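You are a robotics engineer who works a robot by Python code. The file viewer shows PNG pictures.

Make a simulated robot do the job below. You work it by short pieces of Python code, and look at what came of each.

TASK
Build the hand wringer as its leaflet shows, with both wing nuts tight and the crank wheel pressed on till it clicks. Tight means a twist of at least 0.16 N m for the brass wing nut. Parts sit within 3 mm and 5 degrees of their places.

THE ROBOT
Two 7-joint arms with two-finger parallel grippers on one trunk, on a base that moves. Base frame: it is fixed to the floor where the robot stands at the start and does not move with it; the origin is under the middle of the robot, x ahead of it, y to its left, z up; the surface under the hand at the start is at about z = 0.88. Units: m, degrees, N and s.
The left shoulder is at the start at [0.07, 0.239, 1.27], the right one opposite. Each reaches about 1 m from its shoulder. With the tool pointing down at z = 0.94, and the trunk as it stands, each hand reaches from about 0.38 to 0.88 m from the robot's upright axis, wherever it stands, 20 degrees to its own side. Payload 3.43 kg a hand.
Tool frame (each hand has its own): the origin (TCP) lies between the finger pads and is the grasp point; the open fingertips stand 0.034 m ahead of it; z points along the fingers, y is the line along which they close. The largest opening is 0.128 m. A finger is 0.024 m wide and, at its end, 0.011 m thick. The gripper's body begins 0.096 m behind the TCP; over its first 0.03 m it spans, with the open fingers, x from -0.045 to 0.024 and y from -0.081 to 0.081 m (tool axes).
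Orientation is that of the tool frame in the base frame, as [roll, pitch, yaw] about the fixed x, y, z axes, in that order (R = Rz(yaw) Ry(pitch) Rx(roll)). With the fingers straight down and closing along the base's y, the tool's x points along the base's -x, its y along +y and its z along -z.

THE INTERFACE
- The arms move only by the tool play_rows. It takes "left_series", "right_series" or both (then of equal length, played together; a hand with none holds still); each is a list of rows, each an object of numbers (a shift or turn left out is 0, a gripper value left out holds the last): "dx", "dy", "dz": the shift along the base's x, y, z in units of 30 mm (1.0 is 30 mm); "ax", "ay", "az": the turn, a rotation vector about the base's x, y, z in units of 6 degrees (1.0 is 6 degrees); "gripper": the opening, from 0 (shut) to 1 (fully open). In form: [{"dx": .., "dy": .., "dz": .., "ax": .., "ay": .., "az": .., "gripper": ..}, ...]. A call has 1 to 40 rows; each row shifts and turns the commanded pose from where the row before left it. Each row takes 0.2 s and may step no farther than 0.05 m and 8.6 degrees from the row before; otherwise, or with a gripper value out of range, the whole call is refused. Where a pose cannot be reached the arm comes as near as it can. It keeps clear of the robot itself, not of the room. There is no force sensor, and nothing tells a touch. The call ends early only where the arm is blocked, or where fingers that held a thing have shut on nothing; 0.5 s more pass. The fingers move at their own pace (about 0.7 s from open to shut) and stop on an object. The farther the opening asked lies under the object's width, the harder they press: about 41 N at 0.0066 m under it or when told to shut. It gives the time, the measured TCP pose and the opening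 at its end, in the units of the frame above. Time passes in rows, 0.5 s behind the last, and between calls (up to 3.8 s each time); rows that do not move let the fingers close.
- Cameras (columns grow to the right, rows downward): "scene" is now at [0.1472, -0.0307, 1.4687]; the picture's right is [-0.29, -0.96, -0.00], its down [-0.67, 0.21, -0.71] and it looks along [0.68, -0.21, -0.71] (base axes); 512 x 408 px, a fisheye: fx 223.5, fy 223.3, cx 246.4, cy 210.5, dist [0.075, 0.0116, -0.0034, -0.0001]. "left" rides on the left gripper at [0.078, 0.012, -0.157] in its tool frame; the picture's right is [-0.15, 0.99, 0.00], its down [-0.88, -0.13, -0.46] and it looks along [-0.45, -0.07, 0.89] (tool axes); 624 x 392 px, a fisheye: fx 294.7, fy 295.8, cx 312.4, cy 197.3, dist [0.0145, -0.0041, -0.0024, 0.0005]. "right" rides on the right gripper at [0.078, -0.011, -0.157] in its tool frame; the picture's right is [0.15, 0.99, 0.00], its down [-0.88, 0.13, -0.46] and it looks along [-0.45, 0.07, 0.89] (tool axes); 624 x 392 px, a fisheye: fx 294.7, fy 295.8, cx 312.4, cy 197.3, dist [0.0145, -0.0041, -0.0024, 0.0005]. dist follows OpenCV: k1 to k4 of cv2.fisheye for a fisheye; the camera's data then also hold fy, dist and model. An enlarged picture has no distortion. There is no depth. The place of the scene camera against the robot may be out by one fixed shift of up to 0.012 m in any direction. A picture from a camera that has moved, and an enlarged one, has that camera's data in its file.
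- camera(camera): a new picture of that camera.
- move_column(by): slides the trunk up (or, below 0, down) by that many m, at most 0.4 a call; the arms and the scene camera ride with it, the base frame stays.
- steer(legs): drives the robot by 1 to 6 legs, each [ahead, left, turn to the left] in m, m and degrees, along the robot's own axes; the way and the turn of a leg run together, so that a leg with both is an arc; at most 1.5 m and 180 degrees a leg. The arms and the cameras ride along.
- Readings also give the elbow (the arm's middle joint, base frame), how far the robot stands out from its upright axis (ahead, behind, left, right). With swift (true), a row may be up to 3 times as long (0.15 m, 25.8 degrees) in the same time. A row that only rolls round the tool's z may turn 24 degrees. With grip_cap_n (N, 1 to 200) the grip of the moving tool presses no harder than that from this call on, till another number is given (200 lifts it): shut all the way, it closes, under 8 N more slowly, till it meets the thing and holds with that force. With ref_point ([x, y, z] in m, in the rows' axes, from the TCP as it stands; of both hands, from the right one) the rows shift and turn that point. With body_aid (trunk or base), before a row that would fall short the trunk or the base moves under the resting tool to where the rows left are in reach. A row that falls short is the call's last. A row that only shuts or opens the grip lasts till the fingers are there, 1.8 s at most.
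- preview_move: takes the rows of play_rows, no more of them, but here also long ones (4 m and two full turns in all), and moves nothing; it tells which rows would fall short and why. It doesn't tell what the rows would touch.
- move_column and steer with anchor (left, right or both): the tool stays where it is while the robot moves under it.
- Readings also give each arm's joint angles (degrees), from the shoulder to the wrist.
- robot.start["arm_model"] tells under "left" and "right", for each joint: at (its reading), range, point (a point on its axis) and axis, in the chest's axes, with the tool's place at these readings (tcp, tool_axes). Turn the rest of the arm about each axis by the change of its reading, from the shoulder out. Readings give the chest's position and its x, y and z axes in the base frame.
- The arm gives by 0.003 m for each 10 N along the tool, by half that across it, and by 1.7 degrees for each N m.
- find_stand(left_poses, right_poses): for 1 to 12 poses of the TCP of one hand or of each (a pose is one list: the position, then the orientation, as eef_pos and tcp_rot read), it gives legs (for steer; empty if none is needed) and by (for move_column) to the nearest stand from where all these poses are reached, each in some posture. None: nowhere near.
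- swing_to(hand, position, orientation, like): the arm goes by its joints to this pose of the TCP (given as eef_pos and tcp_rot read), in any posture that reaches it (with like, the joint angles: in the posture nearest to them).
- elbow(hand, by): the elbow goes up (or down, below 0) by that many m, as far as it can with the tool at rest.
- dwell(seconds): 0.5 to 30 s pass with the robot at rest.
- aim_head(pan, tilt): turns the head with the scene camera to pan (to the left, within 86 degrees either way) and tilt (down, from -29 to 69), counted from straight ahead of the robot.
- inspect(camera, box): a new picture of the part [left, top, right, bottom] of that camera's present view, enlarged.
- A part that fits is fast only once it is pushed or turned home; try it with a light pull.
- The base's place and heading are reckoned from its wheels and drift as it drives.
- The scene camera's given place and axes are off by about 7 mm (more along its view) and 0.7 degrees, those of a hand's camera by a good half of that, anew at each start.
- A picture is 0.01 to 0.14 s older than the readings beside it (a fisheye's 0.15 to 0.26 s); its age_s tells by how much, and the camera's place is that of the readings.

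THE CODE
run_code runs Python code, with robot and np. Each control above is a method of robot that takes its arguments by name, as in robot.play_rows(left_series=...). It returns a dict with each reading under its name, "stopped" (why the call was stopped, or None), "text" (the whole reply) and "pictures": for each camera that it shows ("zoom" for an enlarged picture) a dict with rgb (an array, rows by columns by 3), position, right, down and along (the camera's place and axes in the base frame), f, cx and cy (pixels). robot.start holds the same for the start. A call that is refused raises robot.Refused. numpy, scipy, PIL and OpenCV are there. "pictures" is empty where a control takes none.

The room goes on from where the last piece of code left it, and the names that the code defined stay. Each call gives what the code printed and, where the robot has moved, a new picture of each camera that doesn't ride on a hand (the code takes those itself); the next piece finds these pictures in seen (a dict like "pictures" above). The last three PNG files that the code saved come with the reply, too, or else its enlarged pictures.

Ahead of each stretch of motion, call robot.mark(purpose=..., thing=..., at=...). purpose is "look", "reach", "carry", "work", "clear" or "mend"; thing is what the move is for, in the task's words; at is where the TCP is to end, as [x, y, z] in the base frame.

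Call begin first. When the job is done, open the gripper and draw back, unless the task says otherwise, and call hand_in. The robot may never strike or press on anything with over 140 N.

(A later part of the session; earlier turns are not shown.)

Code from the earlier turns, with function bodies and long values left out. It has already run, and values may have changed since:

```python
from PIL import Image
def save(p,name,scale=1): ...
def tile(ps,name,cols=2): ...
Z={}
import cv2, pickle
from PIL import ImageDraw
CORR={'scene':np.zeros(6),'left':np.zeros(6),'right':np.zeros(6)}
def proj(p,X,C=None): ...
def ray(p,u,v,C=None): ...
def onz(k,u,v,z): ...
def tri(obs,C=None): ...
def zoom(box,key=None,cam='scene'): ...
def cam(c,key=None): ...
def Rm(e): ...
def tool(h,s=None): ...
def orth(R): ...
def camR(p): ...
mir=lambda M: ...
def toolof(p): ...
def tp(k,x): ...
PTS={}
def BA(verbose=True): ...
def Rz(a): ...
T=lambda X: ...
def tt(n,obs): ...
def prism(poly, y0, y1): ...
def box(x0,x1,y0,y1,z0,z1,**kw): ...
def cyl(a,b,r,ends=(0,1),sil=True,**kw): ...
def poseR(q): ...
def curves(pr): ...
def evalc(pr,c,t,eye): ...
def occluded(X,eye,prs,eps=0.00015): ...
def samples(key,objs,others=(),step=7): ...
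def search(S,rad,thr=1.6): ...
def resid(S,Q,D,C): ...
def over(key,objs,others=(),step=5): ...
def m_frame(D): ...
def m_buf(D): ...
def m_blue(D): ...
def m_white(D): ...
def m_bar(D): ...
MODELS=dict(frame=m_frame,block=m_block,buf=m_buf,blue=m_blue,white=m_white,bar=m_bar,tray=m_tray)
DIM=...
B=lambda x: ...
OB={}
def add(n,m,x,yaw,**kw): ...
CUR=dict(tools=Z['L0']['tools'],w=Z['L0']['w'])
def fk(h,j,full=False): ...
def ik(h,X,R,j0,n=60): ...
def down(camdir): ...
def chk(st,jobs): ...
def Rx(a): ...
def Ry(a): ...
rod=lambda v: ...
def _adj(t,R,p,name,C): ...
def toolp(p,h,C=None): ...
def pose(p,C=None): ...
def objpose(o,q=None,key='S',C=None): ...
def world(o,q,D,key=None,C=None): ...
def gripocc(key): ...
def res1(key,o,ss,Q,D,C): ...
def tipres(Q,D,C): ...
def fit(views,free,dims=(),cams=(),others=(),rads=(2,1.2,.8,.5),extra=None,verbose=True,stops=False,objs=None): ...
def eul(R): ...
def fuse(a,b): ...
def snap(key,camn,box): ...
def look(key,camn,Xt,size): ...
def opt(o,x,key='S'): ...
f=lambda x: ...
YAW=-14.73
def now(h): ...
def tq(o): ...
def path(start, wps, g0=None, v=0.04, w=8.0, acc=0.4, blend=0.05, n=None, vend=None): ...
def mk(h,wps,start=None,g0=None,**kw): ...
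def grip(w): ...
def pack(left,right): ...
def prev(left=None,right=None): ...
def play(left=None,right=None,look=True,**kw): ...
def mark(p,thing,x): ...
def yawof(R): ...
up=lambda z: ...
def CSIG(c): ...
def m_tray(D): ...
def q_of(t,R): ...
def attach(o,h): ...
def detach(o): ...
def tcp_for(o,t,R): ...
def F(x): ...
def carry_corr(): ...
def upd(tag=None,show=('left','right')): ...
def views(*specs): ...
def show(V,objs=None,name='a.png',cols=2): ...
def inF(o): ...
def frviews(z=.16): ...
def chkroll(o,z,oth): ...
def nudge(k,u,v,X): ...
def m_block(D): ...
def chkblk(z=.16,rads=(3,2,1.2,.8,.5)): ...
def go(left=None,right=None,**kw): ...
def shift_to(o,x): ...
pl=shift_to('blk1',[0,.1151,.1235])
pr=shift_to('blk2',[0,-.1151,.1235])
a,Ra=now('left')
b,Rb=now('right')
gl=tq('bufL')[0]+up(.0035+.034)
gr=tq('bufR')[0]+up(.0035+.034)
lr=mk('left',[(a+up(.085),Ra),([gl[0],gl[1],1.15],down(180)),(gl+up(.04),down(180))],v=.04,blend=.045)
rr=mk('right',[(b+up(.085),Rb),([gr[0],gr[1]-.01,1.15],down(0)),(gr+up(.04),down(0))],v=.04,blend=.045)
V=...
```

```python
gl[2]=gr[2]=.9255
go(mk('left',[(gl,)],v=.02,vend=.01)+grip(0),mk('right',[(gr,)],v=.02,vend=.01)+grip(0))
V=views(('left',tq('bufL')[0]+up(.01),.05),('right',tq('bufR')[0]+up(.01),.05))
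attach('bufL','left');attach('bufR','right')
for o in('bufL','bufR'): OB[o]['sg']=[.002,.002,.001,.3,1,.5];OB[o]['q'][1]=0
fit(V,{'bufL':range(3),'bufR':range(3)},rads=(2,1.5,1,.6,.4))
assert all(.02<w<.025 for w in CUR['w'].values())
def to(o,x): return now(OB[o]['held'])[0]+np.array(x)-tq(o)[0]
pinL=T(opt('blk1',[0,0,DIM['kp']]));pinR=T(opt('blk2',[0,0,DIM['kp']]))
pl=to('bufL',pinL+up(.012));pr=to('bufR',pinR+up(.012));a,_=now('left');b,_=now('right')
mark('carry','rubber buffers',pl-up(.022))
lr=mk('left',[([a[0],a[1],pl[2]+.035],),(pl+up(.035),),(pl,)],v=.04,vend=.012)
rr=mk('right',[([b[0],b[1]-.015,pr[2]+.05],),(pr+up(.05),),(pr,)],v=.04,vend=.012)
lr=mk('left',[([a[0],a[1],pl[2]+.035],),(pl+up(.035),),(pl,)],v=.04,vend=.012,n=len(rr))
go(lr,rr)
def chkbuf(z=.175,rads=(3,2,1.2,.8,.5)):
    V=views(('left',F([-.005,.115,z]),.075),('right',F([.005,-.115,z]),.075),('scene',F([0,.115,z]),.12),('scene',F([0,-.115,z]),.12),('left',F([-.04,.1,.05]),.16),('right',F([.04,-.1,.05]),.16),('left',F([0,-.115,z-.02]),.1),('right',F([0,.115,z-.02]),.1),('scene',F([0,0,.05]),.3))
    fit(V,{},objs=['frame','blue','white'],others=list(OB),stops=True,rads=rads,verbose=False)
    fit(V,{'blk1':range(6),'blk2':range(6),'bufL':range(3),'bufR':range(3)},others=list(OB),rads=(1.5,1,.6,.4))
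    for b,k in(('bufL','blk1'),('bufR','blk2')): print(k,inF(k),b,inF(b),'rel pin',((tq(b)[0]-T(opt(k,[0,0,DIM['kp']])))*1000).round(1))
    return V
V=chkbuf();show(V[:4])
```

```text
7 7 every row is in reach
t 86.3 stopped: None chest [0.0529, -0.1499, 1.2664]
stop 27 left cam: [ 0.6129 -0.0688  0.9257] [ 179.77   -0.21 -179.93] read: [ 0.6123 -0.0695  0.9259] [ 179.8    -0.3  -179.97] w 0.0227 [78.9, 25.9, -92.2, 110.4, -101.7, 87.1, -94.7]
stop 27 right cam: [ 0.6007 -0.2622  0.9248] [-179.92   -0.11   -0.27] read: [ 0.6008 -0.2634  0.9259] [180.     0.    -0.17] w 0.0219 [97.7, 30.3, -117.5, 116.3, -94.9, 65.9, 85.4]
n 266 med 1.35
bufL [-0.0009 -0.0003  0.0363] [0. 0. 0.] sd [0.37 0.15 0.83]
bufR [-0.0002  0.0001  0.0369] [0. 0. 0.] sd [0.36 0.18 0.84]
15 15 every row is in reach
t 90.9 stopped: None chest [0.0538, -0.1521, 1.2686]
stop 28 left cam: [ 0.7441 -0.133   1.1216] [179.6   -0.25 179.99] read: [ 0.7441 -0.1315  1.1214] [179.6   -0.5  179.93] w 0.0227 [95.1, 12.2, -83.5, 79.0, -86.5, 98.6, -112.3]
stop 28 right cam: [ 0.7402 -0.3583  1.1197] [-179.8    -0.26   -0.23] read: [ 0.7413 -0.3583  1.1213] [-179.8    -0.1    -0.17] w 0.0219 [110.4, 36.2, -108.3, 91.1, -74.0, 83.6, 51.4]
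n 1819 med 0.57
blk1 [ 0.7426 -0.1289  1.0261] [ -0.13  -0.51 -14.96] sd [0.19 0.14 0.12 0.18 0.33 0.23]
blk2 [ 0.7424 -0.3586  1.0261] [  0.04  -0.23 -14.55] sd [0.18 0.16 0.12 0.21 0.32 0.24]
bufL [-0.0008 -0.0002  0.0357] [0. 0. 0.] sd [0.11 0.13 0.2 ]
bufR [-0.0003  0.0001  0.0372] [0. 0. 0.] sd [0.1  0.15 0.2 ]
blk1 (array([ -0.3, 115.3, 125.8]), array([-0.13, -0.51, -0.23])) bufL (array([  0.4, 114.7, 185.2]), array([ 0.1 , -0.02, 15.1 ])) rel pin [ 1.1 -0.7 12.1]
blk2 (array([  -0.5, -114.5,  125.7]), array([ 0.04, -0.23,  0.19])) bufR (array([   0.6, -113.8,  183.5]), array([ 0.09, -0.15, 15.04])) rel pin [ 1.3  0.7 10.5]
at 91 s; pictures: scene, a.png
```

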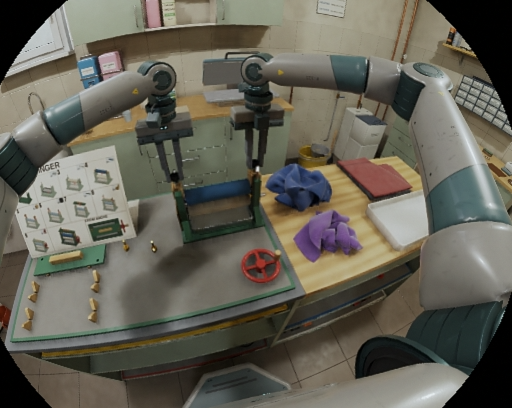

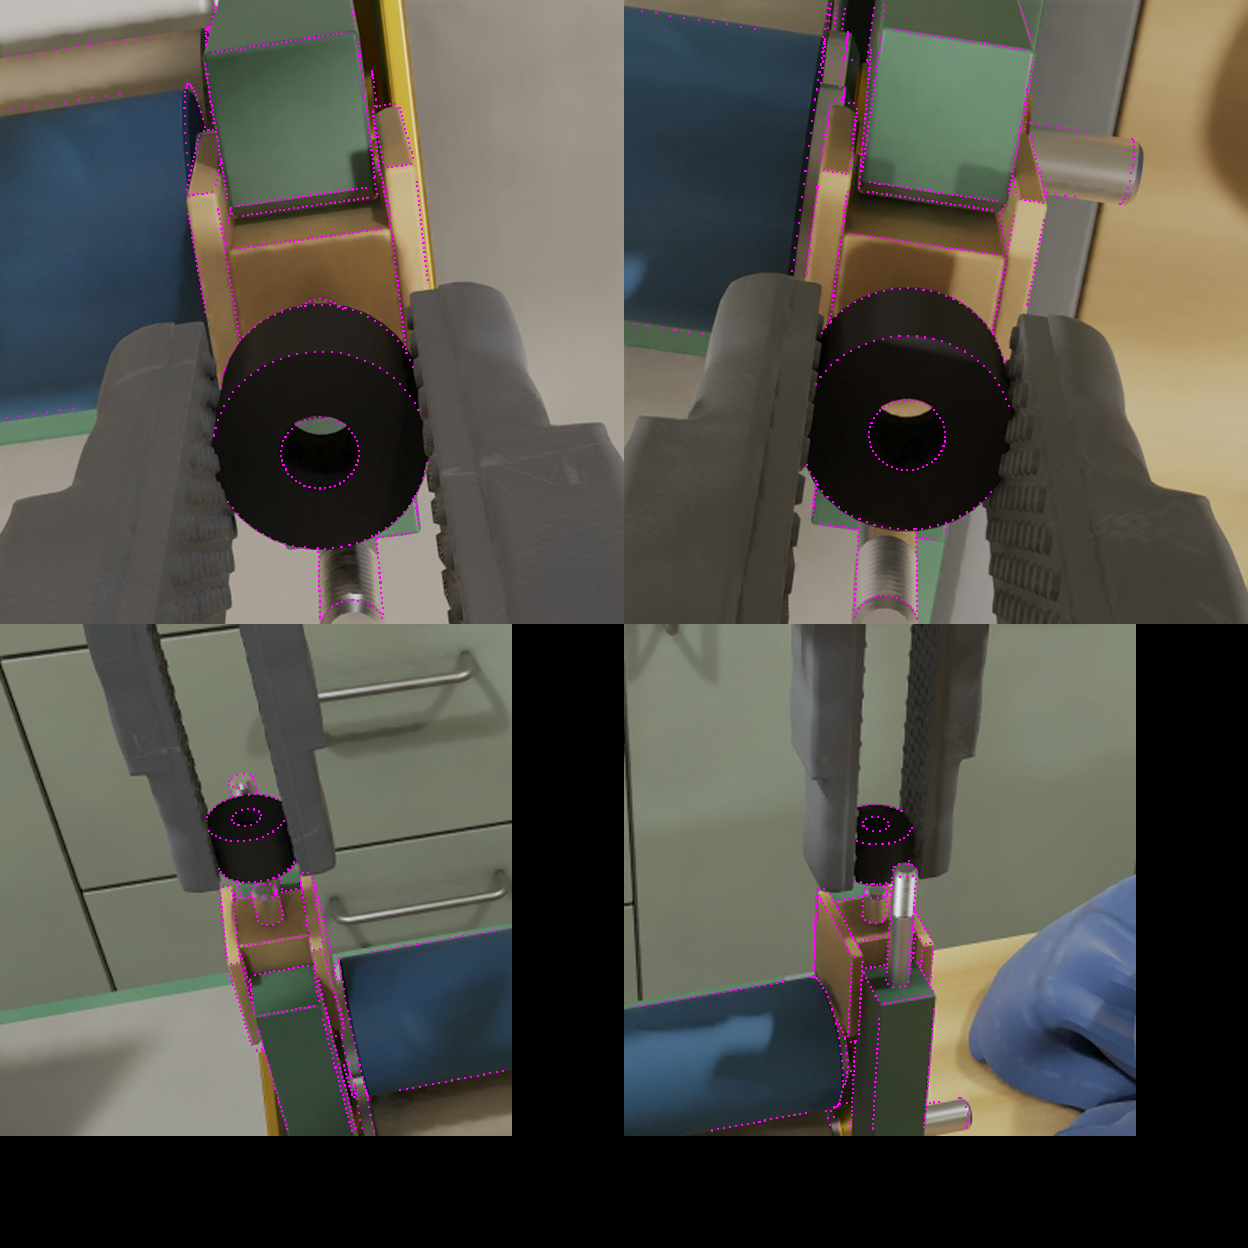

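```python
pinL=T(opt('blk1',[0,0,DIM['kp']]));pinR=T(opt('blk2',[0,0,DIM['kp']]))
pl=to('bufL',pinL+up(.001));pr=to('bufR',pinR+up(.001))
go(mk('left',[(pl,)],v=.007),mk('right',[(pr,)],v=.007))
V=chkbuf(rads=(2,1.2,.8,.5))
eL=tq('bufL')[0]-T(opt('blk1',[0,0,DIM['kp']]));eR=tq('bufR')[0]-T(opt('blk2',[0,0,DIM['kp']]))
if max(np.hypot(*eL[:2]),np.hypot(*eR[:2]))<.0009:
    pl=now('left')[0]-eL-up(.0115);pr=now('right')[0]-eR-up(.0115)
    go(mk('left',[(pl+up(.011),),(pl,)],v=.004),mk('right',[(pr+up(.011),),(pr,)],v=.004))
    V=chkbuf(rads=(2,1.2,.8,.5))
show(V[:4])
```

```text
4 4 every row is in reach
t 92.1 stopped: None chest [0.0538, -0.1522, 1.2686]
stop 29 left cam: [ 0.7414 -0.1306  1.1107] [ 179.62   -0.33 -179.93] read: [ 0.7403 -0.1308  1.1122] [179.6   -0.5  179.93] w 0.0227 [94.3, 12.5, -83.9, 79.9, -87.1, 98.0, -111.8]
stop 29 right cam: [ 0.7389 -0.3591  1.1116] [-179.73   -0.11   -0.24] read: [ 0.7384 -0.3601  1.1119] [-179.8    -0.1    -0.17] w 0.0221 [109.8, 36.5, -108.5, 91.8, -74.6, 82.9, 51.8]
n 1604 med 0.53
blk1 [ 0.7424 -0.1289  1.0264] [ -0.1    0.11 -14.96] sd [0.18 0.14 0.13 0.19 0.31 0.26]
blk2 [ 0.7424 -0.3586  1.0263] [  0.11  -0.15 -14.56] sd [0.18 0.16 0.13 0.22 0.32 0.25]
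bufL [-0.0006 -0.0002  0.0354] [0. 0. 0.] sd [0.16 0.13 0.26]
bufR [-0.0001  0.0001  0.037 ] [0. 0. 0.] sd [0.1  0.14 0.2 ]
blk1 (array([ -0.5, 115.2, 126.1]), array([-0.1 ,  0.11, -0.23])) bufL (array([ -1.8, 115.6, 176.3]), array([ 0.27,  0.09, 15.26])) rel pin [-1.4  0.3  3. ]
blk2 (array([  -0.5, -114.4,  125.9]), array([ 0.11, -0.15,  0.18])) bufR (array([  -1. , -114.1,  175.2]), array([ 0.12, -0.14, 15.03])) rel pin [-0.4  0.4  2. ]
at 92 s; pictures: scene, a.png
```

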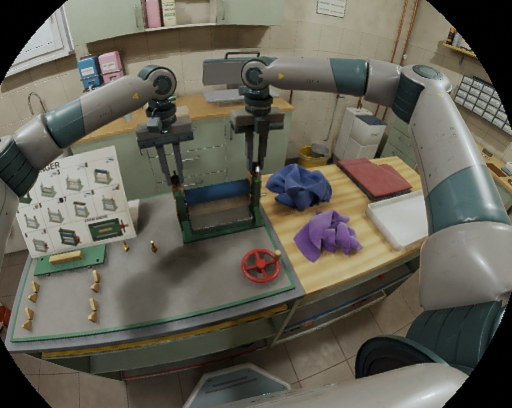

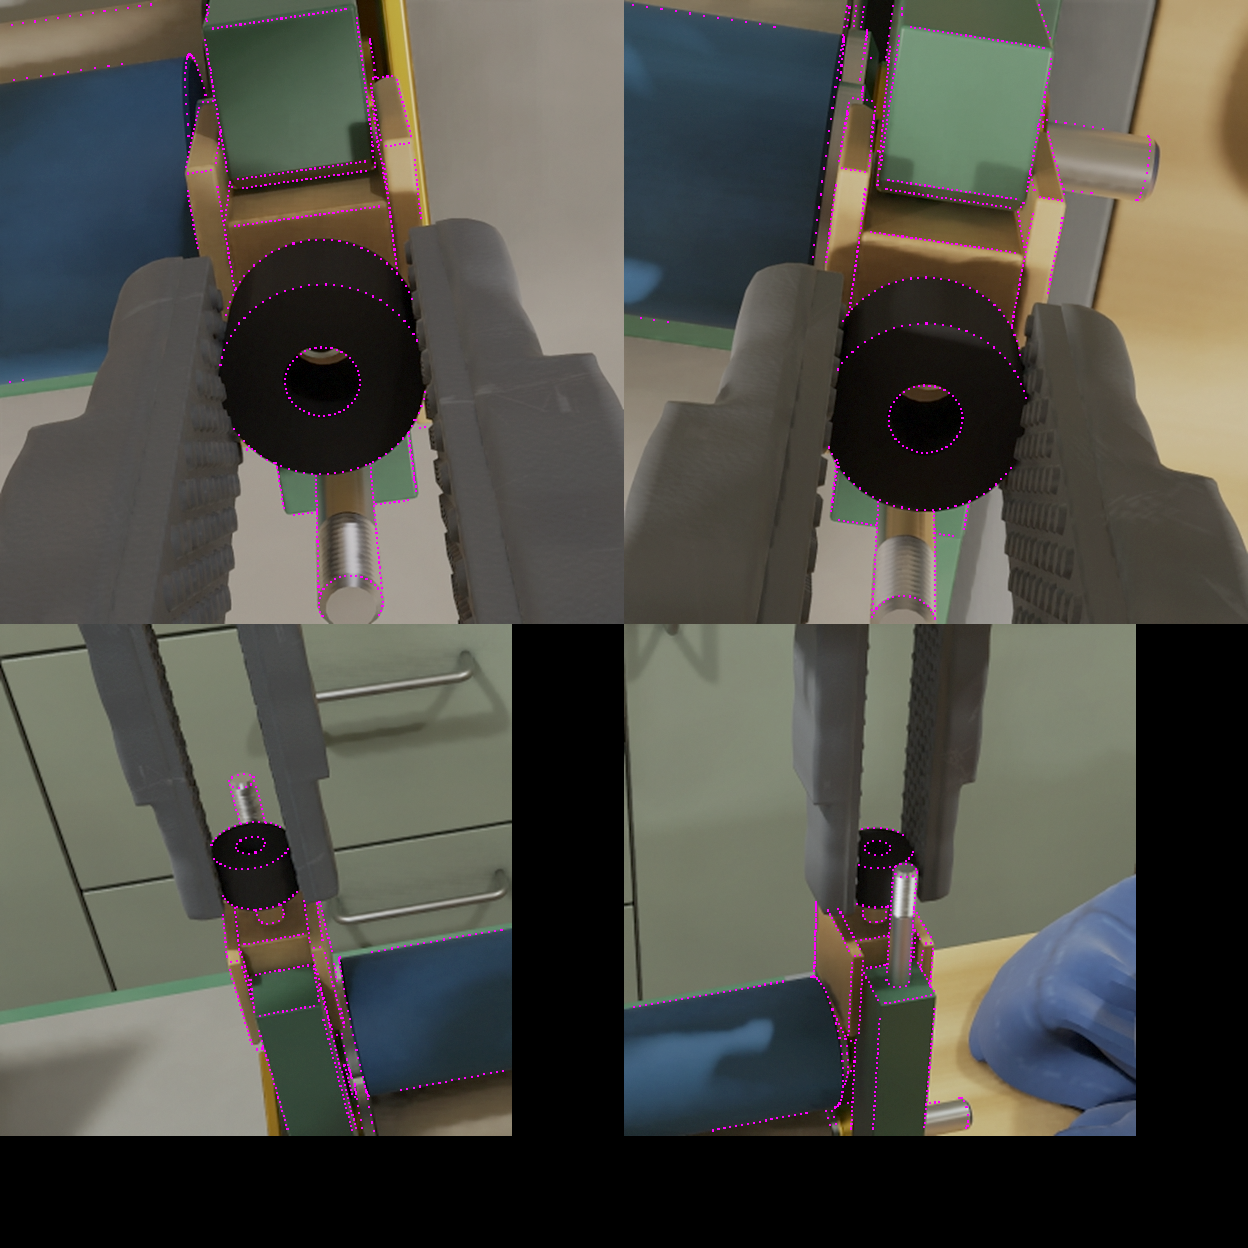

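```python
pl=now('left')[0]-eL*[.8,.8,1]-up(.0115);pr=now('right')[0]-eR*[.8,.8,1]-up(.0115)
go(mk('left',[(pl+up(.0125),),(pl,)],v=.004),mk('right',[(pr+up(.012),),(pr,)],v=.004))
V=chkbuf(rads=(2,1.2,.8,.5))
show(V[:4])
```

```text
7 6 every row is in reach
t 93.6 stopped: None chest [0.0542, -0.1509, 1.2682]
stop 30 left cam: [ 0.7445 -0.1317  1.1006] [ 179.93    0.09 -179.89] read: [ 0.7406 -0.1312  1.1004] [ 179.8     0.   -179.97] w 0.0227 [93.4, 12.7, -84.3, 80.2, -88.0, 96.9, -111.9]
stop 30 right cam: [ 0.7382 -0.3597  1.1009] [-179.78   -0.46   -0.37] read: [ 0.7393 -0.3615  1.1008] [-179.8    -0.6    -0.37] w 0.0221 [108.8, 36.6, -108.7, 92.1, -75.7, 81.8, 52.0]
n 1417 med 0.56
blk1 [ 0.7423 -0.1288  1.0263] [ -0.03   0.4  -15.  ] sd [0.21 0.15 0.17 0.21 0.35 0.26]
blk2 [ 0.7425 -0.3589  1.0258] [ -0.05  -0.48 -14.59] sd [0.19 0.13 0.16 0.19 0.32 0.24]
bufL [-0.0006 -0.0002  0.0354] [0. 0. 0.] sd [0.14 0.13 0.23]
bufR [-0.0002  0.0001  0.0371] [0. 0. 0.] sd [0.1  0.14 0.21]
blk1 (array([ -0.6, 115.3, 126. ]), array([-0.03,  0.4 , -0.27])) bufL (array([ -0.2, 115.4, 164.4]), array([-0.13, -0.28, 15.09])) rel pin [ 0.1  0.  -8.9]
blk2 (array([  -0.4, -114.7,  125.5]), array([-0.05, -0.48,  0.14])) bufR (array([  -0.6, -115.1,  163.2]), array([-0.01, -0.48, 15.02])) rel pin [ 0.2 -0.5 -9.6]
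at 94 s; pictures: scene, a.png
```

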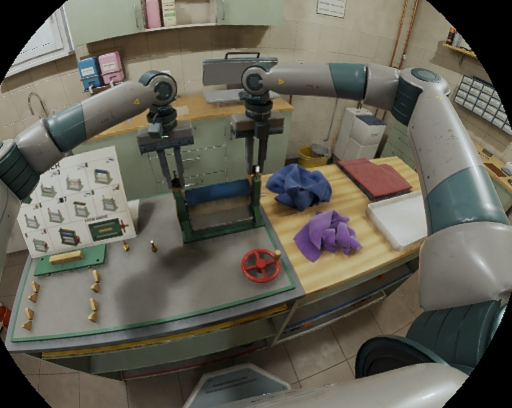

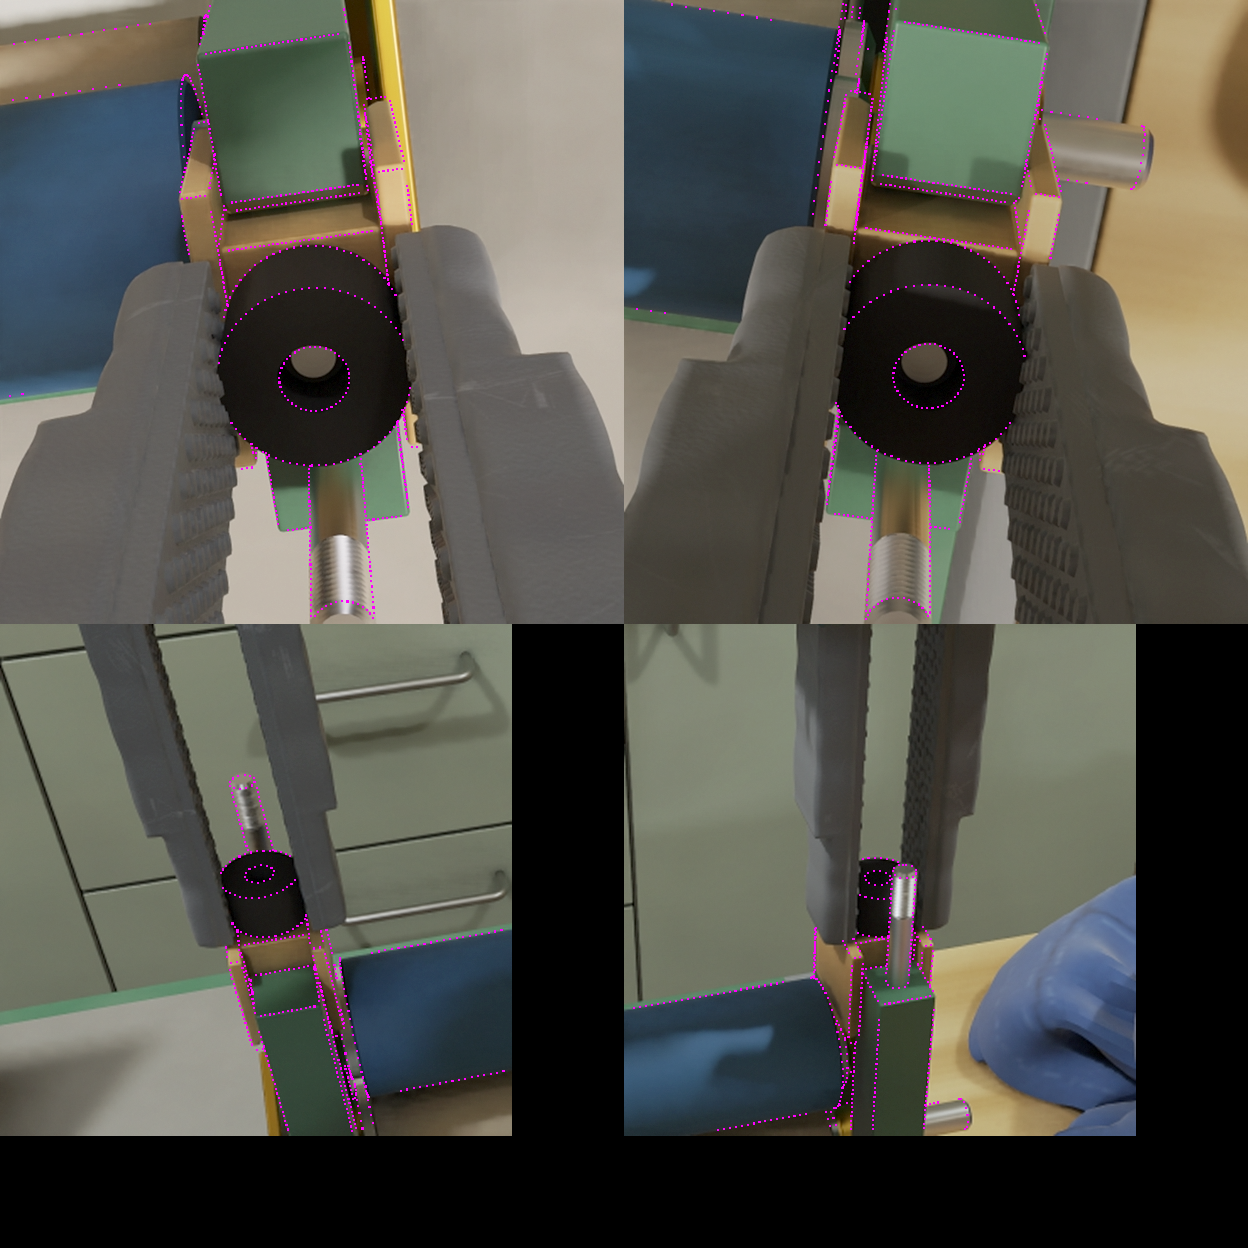

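```python
detach('bufL');detach('bufR')
mark('clear','rubber buffers',now('left')[0]+up(.05))
play(grip(.042),grip(.042))
V=chkbuf(rads=(2,1.2,.8,.5))
def m_nut(D):
    P=[cyl([0,0,0],[0,0,D['nh']],D['nr']),cyl([0,0,0],[0,0,D['nh']],D['ni'],ends=(1,),sil=False,noocc=True)]
    for s in(1,-1):
        P.append(prism([(s*D['n0'],D['nz0']),(s*D['n2'],D['nz1']),(s*D['n3'],D['nt']),(s*D['n1'],D['nt']),(s*D['n0'],D['nh'])],-D['nw'],D['nw']))
    return P
MODELS['nut']=m_nut;DIM.update(nh=.012,nr=.008,ni=.004,n0=.005,n1=.011,n2=.02,n3=.019,nz0=.002,nz1=.012,nt=.025,nw=.002)
for n in('nut1','nut2'):
    OB[n]=dict(m='nut',q=np.r_[PTS[n][:2]+[.0006,.0011],.8885,0,0,YAW])
VN=['1ld','l_c','s_nuts','3rf','2rf','r_f2','4r0','22r2']
fit(VN,{'nut1':[0,1,5],'nut2':[0,1,5]},rads=(2,1.2,.8))
fit(VN,{'nut1':[0,1,2,5],'nut2':[0,1,2,5]},rads=(1.5,1,.8,.5),dims=['nh','nr','ni','n0','n1','n2','n3','nz0','nz1','nt','nw'])
def crop(k,Xt,size,objs,out=400,others=()):
    p=Z[k];X=B(Xt);u,v=proj(p,X)[0];h=size/2*p['f']/((X-pose(p)[0])@p['along']);s=out/(2*h)
    a=(255*(p['rgb']/255.)**.75).astype(np.uint8)
    im=Image.fromarray(cv2.warpAffine(a,np.array([[s,0,-(u-h)*s],[0,s,-(v-h)*s]]),(out,out),flags=cv2.INTER_CUBIC));d=ImageDraw.Draw(im)
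    for q in samples(k,objs,[o for o in others if o not in objs],6/s):
        for a,b in (q['uv']-[u-h,v-h])*s: d.rectangle([a-.5,b-.5,a+.6,b+.6],fill=(255,0,255))
    return im
tile([crop(k,tq(n)[0]+up(.012),.07,[n]) for k,n in[('1ld','nut1'),('l_c','nut1'),('3rf','nut1'),('4r0','nut2'),('22r2','nut2'),('1rb','nut1')]],'a.png',3)
```

```text
t 94.5 stopped: None chest [0.0547, -0.1511, 1.2679]
stop 31 left cam: [ 0.7429 -0.1307  1.0952] [ 179.61   -0.54 -179.87] read: [ 0.7403 -0.1301  1.098 ] [ 179.6    -0.4  -179.97] w 0.0417 [93.2, 12.5, -84.4, 79.8, -87.9, 97.1, -112.0]
stop 31 right cam: [ 0.7375 -0.3591  1.0962] [-179.72   -0.24   -0.34] read: [ 0.7396 -0.3621  1.0973] [-179.8    -0.4    -0.17] w 0.0419 [108.6, 36.7, -108.8, 92.2, -75.7, 81.7, 52.1]
n 1859 med 0.52
blk1 [ 0.7421 -0.1287  1.0264] [ -0.03   0.44 -14.8 ] sd [0.23 0.14 0.16 0.19 0.37 0.21]
blk2 [ 0.7426 -0.3588  1.0261] [ -0.15  -0.75 -14.56] sd [0.19 0.11 0.16 0.17 0.33 0.21]
bufL [ 0.7422 -0.1282  1.0638] [-0.13 -0.28  0.36] sd [0.12 0.09 0.21]
bufR [ 0.7422 -0.3591  1.0636] [-0.01 -0.48  0.29] sd [0.1  0.1  0.19]
blk1 (array([ -0.8, 115.4, 126.1]), array([-0.03,  0.44, -0.07])) bufL (array([ -0.7, 115.9, 163.5]), array([-0.13, -0.28, 15.09])) rel pin [-0.3  0.5 -9.9]
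blk2 (array([  -0.3, -114.7,  125.8]), array([-0.15, -0.75,  0.17])) bufR (array([  -0.7, -115. ,  163.2]), array([-0.01, -0.48, 15.02])) rel pin [ 0.2 -0.4 -9.9]
n 759 med 1.06
nut1 [ 0.6715 -0.0153  0.8885] [  0.     0.   -13.98] sd [0.14 0.1  0.61]
nut2 [0.6976 0.0778 0.8885] [  0.     0.   -14.37] sd [0.14 0.12 0.66]
n 818 med 0.55
nut1 [ 0.6718 -0.0157  0.8886] [  0.     0.   -14.87] sd [0.16 0.08 0.35 0.56]
nut2 [0.6978 0.0778 0.8883] [  0.     0.   -12.72] sd [0.14 0.13 0.31 0.65]
{'nh': 11.8, 'nr': 8.4, 'ni': 4.1, 'n0': 4.2, 'n1': 10.7, 'n2': 20.8, 'n3': 18.8, 'nz0': 1.9, 'nz1': 12.6, 'nt': 24.2, 'nw': 1.3}
at 95 s; pictures: scene, a.png
```

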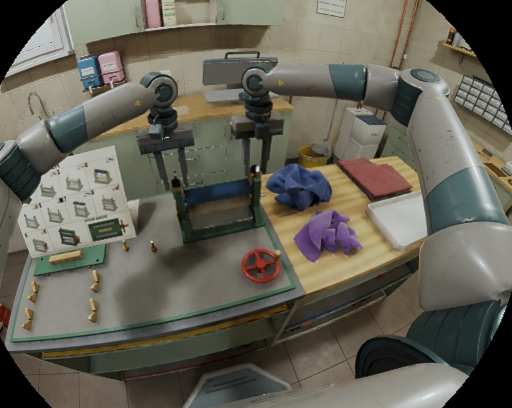

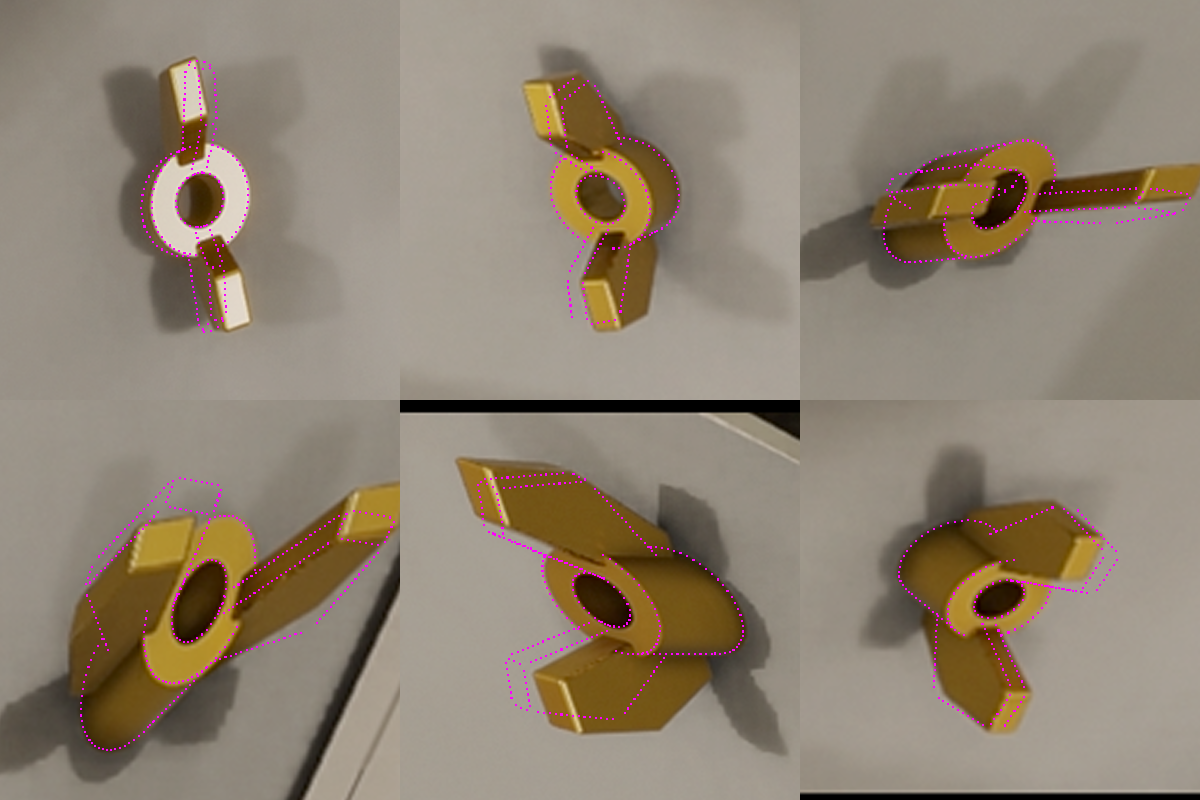

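```python
def m_nut(D):
    P=[cyl([0,0,0],[0,0,D['nh']],D['nr']),cyl([0,0,0],[0,0,D['nh']],D['ni'],ends=(1,),sil=False,noocc=True)]
    for s in(1,-1):
        P.append(prism([(s*D['n0'],D['nz0']),(s*D['n2'],D['nz1']),(s*D['n3'],D['nt2']),(s*D['n1'],D['nt']),(s*D['n0'],D['nh'])],-D['nw'],D['nw']))
    return P
MODELS['nut']=m_nut;DIM.update(nh=.012,nr=.0085,ni=.004,n0=.0055,n1=.012,n2=.019,n3=.02,nz0=.002,nz1=.013,nt=.025,nt2=.025,nw=.002)
for n in('nut1','nut2'): OB[n]['q'][5]=YAW+7
fit(VN,{'nut1':[0,1,5],'nut2':[0,1,5]},rads=(1.5,1.2,.8))
fit(VN,{'nut1':[0,1,2,5],'nut2':[0,1,2,5]},rads=(1.5,1,.8,.5),dims=['nh','nr','ni','n0','n1','n2','n3','nz0','nz1','nt','nt2','nw'])
tile([crop(k,tq(n)[0]+up(.012),.07,[n]) for k,n in[('1ld','nut1'),('l_c','nut1'),('3rf','nut1'),('4r0','nut2'),('22r2','nut2'),('1rb','nut1')]],'a.png',3)
a,Ra=now('left');b,Rb=now('right')
t,R=tq('bar');gA=t+up(.003+.034);RA=down(-90+yawof(R))
t,R=tq('nut2');gN=t+up(.003+.034);RN=down(180+yawof(R))
lr=mk('left',[(a+up(.06),Ra),([.63,-.03,1.16],),(gA+[-.07,-.03,.14],RA,.046),(gA+[-.005,0,.07],RA),(gA+up(.04),RA)],v=.04,blend=.045)
rr=mk('right',[(b+up(.06),Rb),([.64,-.32,1.17],down(50)),([.62,-.15,1.15],down(125)),(gN+[-.03,-.02,.13],RN,.04),(gN+up(.045),RN)],v=.04,w=8.3,blend=.04)
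prev(lr,rr)
```

```text
n 934 med 0.64
nut1 [ 0.6717 -0.0158  0.8886] [ 0.    0.   -5.77] sd [0.11 0.07 0.39]
nut2 [0.6979 0.0779 0.8883] [ 0.    0.   -4.57] sd [0.12 0.1  0.57]
n 1107 med 0.46
nut1 [ 0.6718 -0.0157  0.8883] [ 0.    0.   -4.84] sd [0.13 0.06 0.34 0.32]
nut2 [0.6978 0.0778 0.888 ] [ 0.    0.   -1.54] sd [0.11 0.09 0.3  0.37]
{'nh': 12.0, 'nr': 8.4, 'ni': 4.1, 'n0': 6.2, 'n1': 12.4, 'n2': 20.7, 'n3': 20.7, 'nz0': 0.6, 'nz1': 11.6, 'nt': 23.3, 'nt2': 23.0, 'nw': 2.3}
19 30 every row is in reach
at 95 s; pictures: scene, a.png
```

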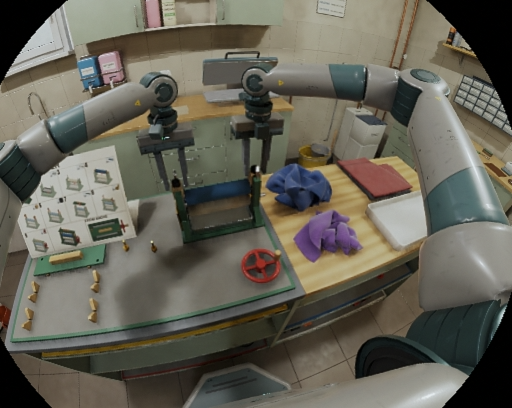

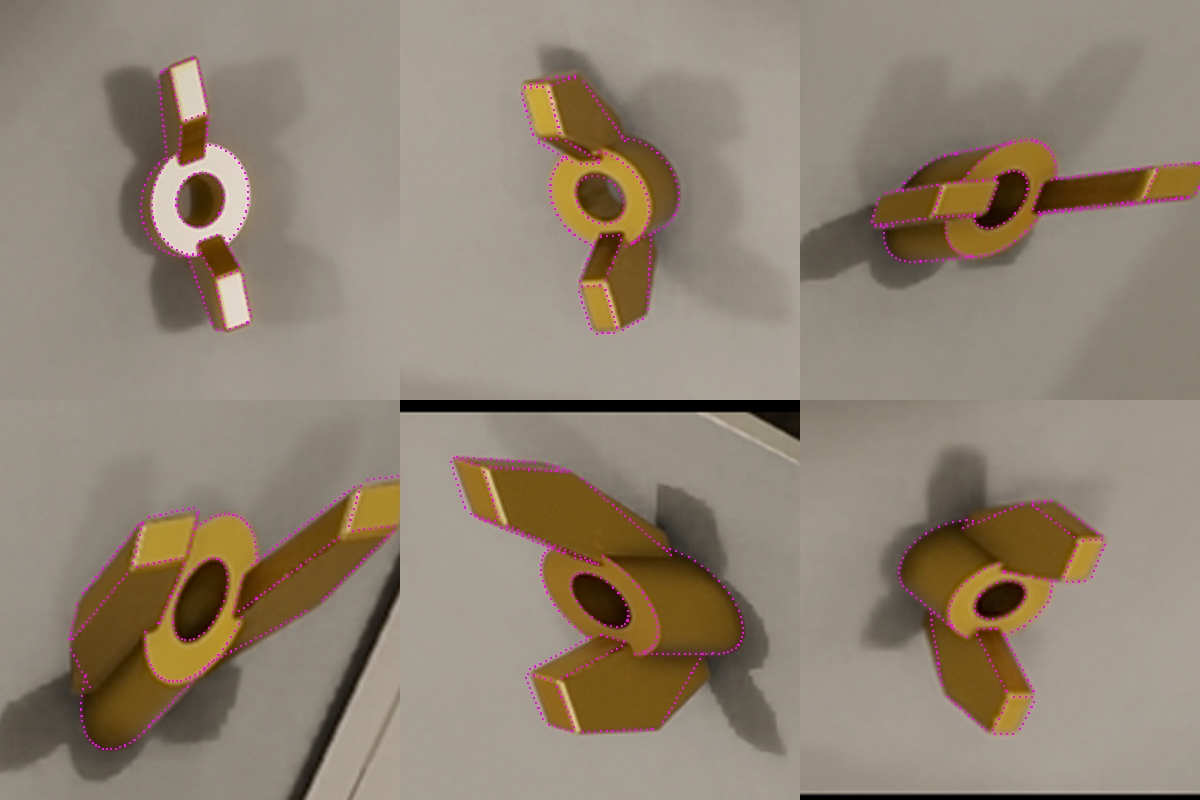

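```python
mark('reach','top bar and wing nut',gA)
go(lr,rr)
CORR['left@'+CUR['stop']]=CORR['left@11'].copy()
V=views(('left',tq('bar')[0]+[0,-.09,0],.13),('left',tq('bar')[0]+[0,.03,0],.2),('right',tq('nut2')[0]+up(.01),.07),('right',tq('nut1')[0]+up(.01),.07),('right',tq('bar')[0]+[0,-.1,0],.1),('right',F([-.04,.11,.05]),.12),('scene',[.69,.17,1.0],.4))
show(V[:5]+V[6:],cols=3)
```

```text
19 30 every row is in reach
t 102.0 stopped: None chest [0.0554, -0.1478, 1.2679]
stop 32 left cam: [0.6866 0.2857 0.9827] [-179.86    0.17  -90.14] read: [0.686  0.2832 0.9829] [-180.      0.1   -90.17] w 0.0447 [83.6, 60.5, -88.0, 98.4, -93.9, 86.8, -51.9]
stop 32 right cam: [0.6949 0.0748 0.9692] [-179.87   -0.29 -166.97] read: [0.6947 0.0746 0.9705] [-179.9    -0.4  -166.97] w 0.0387 [88.0, -14.3, -97.5, 58.9, -88.0, 83.2, -120.2]
at 102 s; pictures: scene, a.png
```

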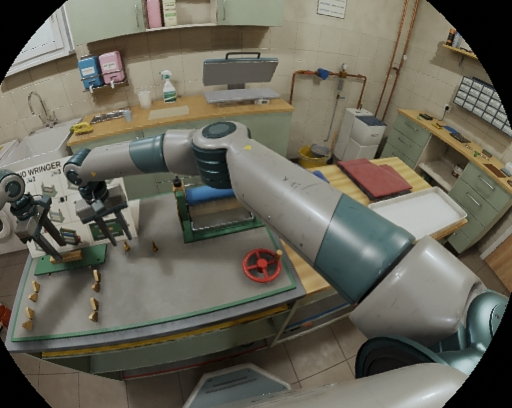

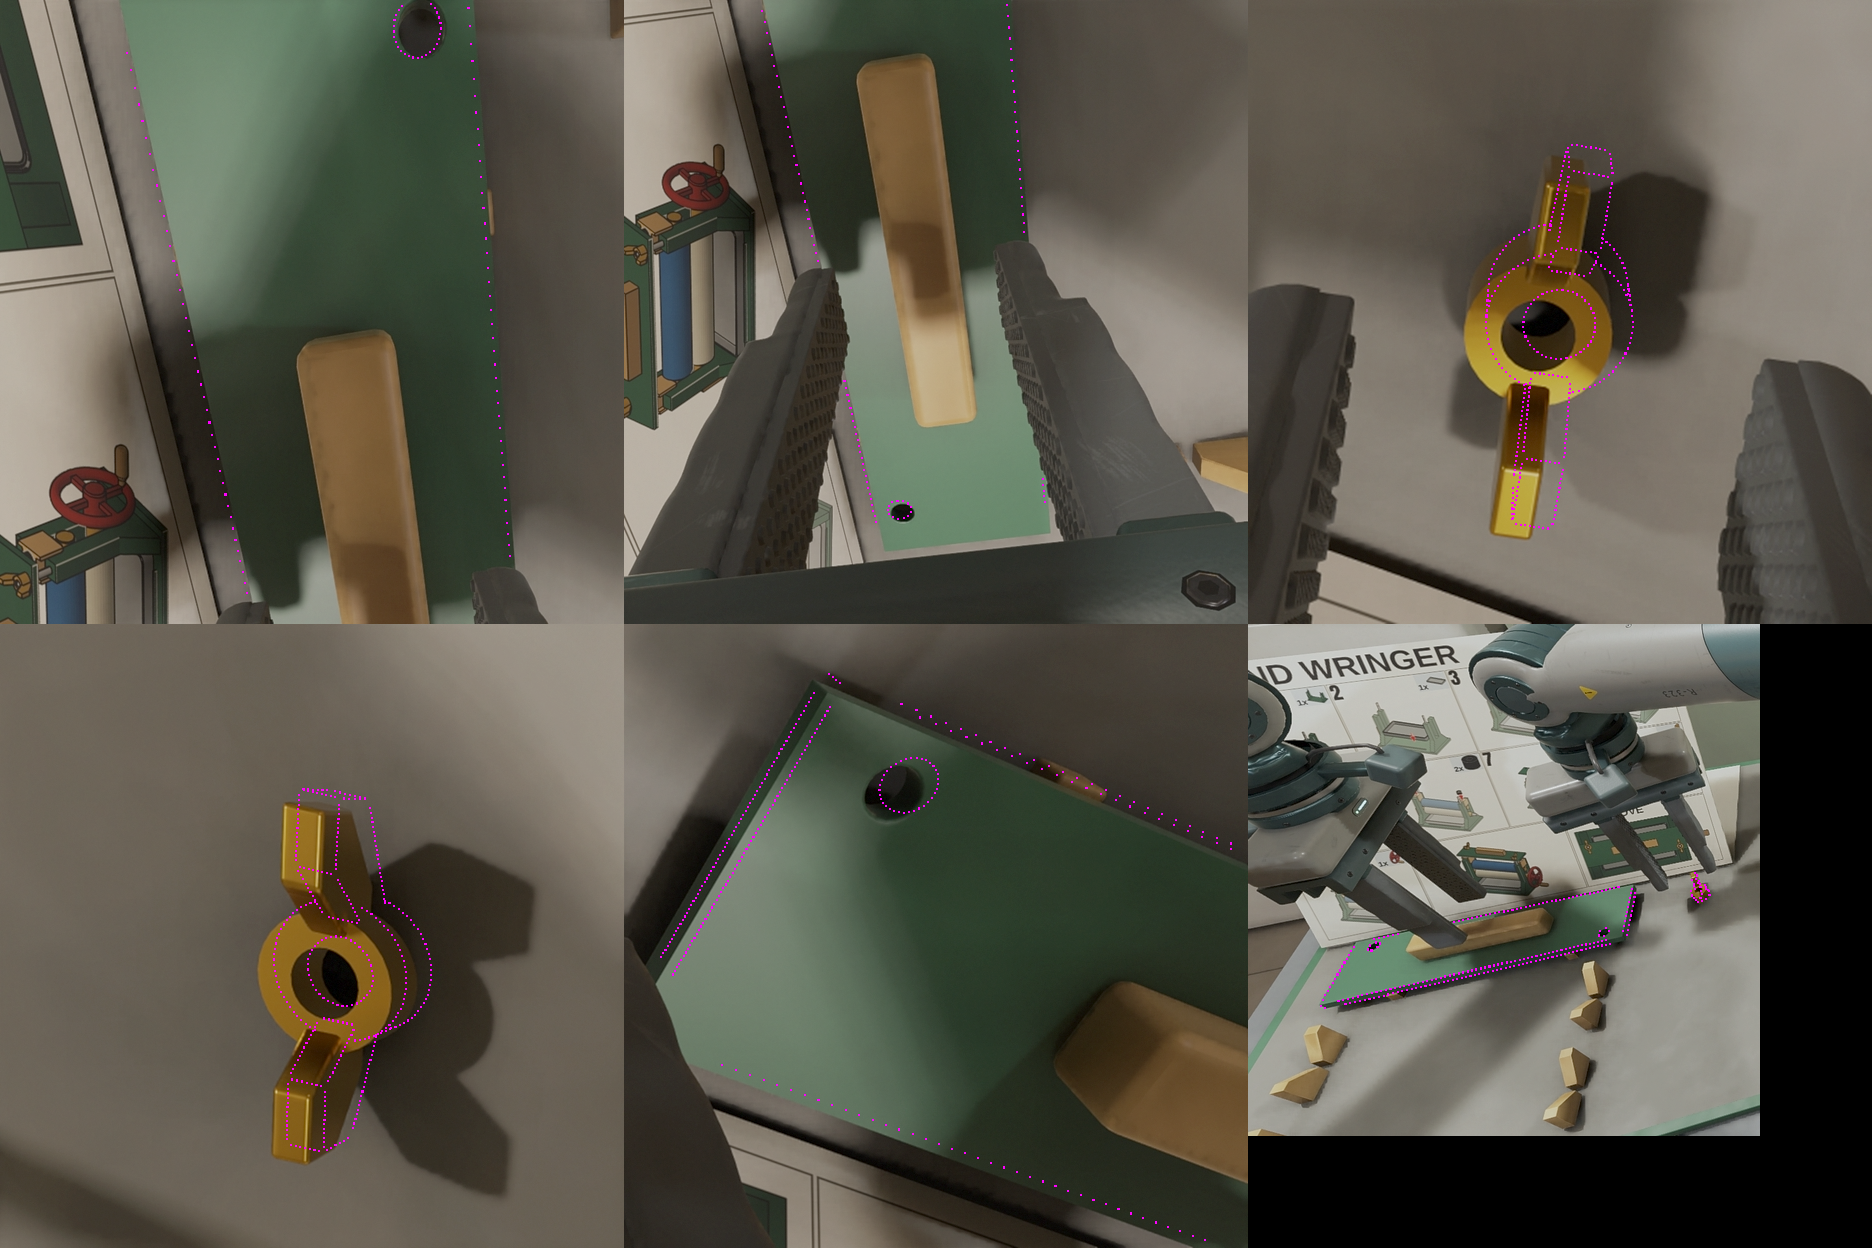

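```python
nudge(V[2],290,335,opt('nut2',[0,0,.012]))
fit(V[:6],{},objs=['bar','nut1','nut2','frame'],others=list(OB),stops=True,rads=(2,1.2,.8))
fit(V[:6]+VN,{'nut1':[0,1,5],'nut2':[0,1,5]},objs=['bar','nut1','nut2','frame'],cams=['left@32','right@32'],rads=(1,.8,.5,.4),dims=['nr','ni','n0','n1','n2','n3','nz0','nz1','nt','nt2','nw'])
t,R=tq('nut2');gN=t.copy();gN[2]=.8885+.0025+.034
print(now('left')[0],gA,now('right')[0],gN,yawof(R),yawof(now('right')[1]))
im0=[over(V[2],['nut2']),over(V[4],['bar'])]
assert np.linalg.norm((now('right')[0]-gN)[:2])<.005
go(mk('left',[(gA+up(.025),),(gA,)],v=.02,vend=.01)+grip(0),mk('right',[(gN+up(.028),),(gN,)],v=.02,vend=.01)+grip(0))
V=views(('left',tq('bar')[0]+[0,-.09,0],.11),('left',tq('bar')[0]+[0,.01,0],.16),('right',tq('nut2')[0]+up(.01),.06),('right',tq('nut1')[0]+up(.01),.06),('right',tq('bar')[0]+[0,-.1,0],.09),('scene',tq('bar')[0],.3),('scene',tq('nut2')[0],.1))
fit(V,{},objs=['bar','nut1'],others=list(OB),stops=True,rads=(2,1.2,.8,.5))
print(now('left')[0],gA,now('right')[0],gN)
attach('bar','left');attach('nut2','right');print(OB['bar']['q'],OB['nut2']['q'])
OB['nut2']['sg']=[.002,.002,.0005,1,3,5];OB['bar']['sg']=[.002,.002,.001,2,1,1]
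fit(V[2:3],{'nut2':range(6)},rads=(1.5,1,.6,.4))
tile(im0+[over(V[i],list(OB)) for i in(0,1,2,4)],'a.png',3)
```

```text
n 1290 med 0.39
left@32 [ 2.1  0.3 -0.5 -0.4 -0.2  2. ] sd [0.3 0.4 0.4 3.3 3.9 1.2]
right@32 [ 1.7  2.6  0.6 -2.1 -1.3  3.1] sd [0.1 0.1 0.1 1.6 1.3 0.5]
n 3240 med 0.36
nut1 [ 0.6719 -0.0157  0.8883] [ 0.    0.   -4.94] sd [0.08 0.06 0.26]
nut2 [0.6978 0.0779 0.888 ] [ 0.    0.   -1.34] sd [0.08 0.07 0.28]
{'nr': 8.5, 'ni': 4.2, 'n0': 6.2, 'n1': 12.2, 'n2': 20.7, 'n3': 20.8, 'nz0': -1.4, 'nz1': 11.4, 'nt': 23.0, 'nt2': 22.9, 'nw': 2.3}
left@32 [ 2.1  0.3 -0.5 -0.4 -0.2  2. ] sd [0.4 0.4 0.4 3.4 3.9 1.3]
right@32 [ 1.7  2.7  0.6 -2.7 -1.7  3.1] sd [0.1 0.1 0.2 1.3 1.4 0.5]
[0.6883 0.2853 0.9823] [0.6867 0.2843 0.9428] [0.6958 0.0778 0.9704] [0.6978 0.0779 0.925 ] 13.386518000993501 -166.7923469584056
7 7 every row is in reach
t 104.2 stopped: None chest [0.0554, -0.148, 1.2676]
stop 33 left cam: [0.6859 0.2837 0.9438] [-179.98    0.1   -90.2 ] read: [0.6853 0.2828 0.9433] [179.9    0.1  -90.17] w 0.0215 [81.6, 60.1, -91.1, 97.7, -95.6, 82.1, -51.8]
stop 33 right cam: [0.6978 0.0753 0.9253] [-179.97   -0.26 -166.93] read: [0.6958 0.0747 0.9252] [-180.     -0.3  -166.87] w 0.0158 [84.3, -15.0, -99.6, 56.7, -90.1, 80.1, -121.3]
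n 904 med 0.31
left@33 [ 1.3  0.7 -0.6  0.  -0.1  2.1] sd [0.2 0.3 0.4 3.8 4.  1.9]
right@33 [ 1.4  3.4 -0.1 -1.4 -0.1  1.6] sd [0.1 0.2 0.1 2.8 3.1 0.9]
scene@33 [ 1.2  2.  -0.6 -1.7  0.   2.4] sd [1.9 1.8 2.2 2.3 2.7 2.2]
[0.6866 0.2843 0.9429] [0.6867 0.2843 0.9428] [0.6973 0.0787 0.9251] [0.6978 0.0779 0.925 ]
[ 0.0001 -0.0001  0.0372  0.      0.      0.    ] [-0.0006 -0.0008  0.0371  0.      0.      0.    ]
n 266 med 0.9
nut2 [-0.0005  0.      0.0371] [-0.09  0.37  0.26] sd [0.3  0.17 0.47 0.57 0.81 0.37]
at 104 s; pictures: scene, a.png
```

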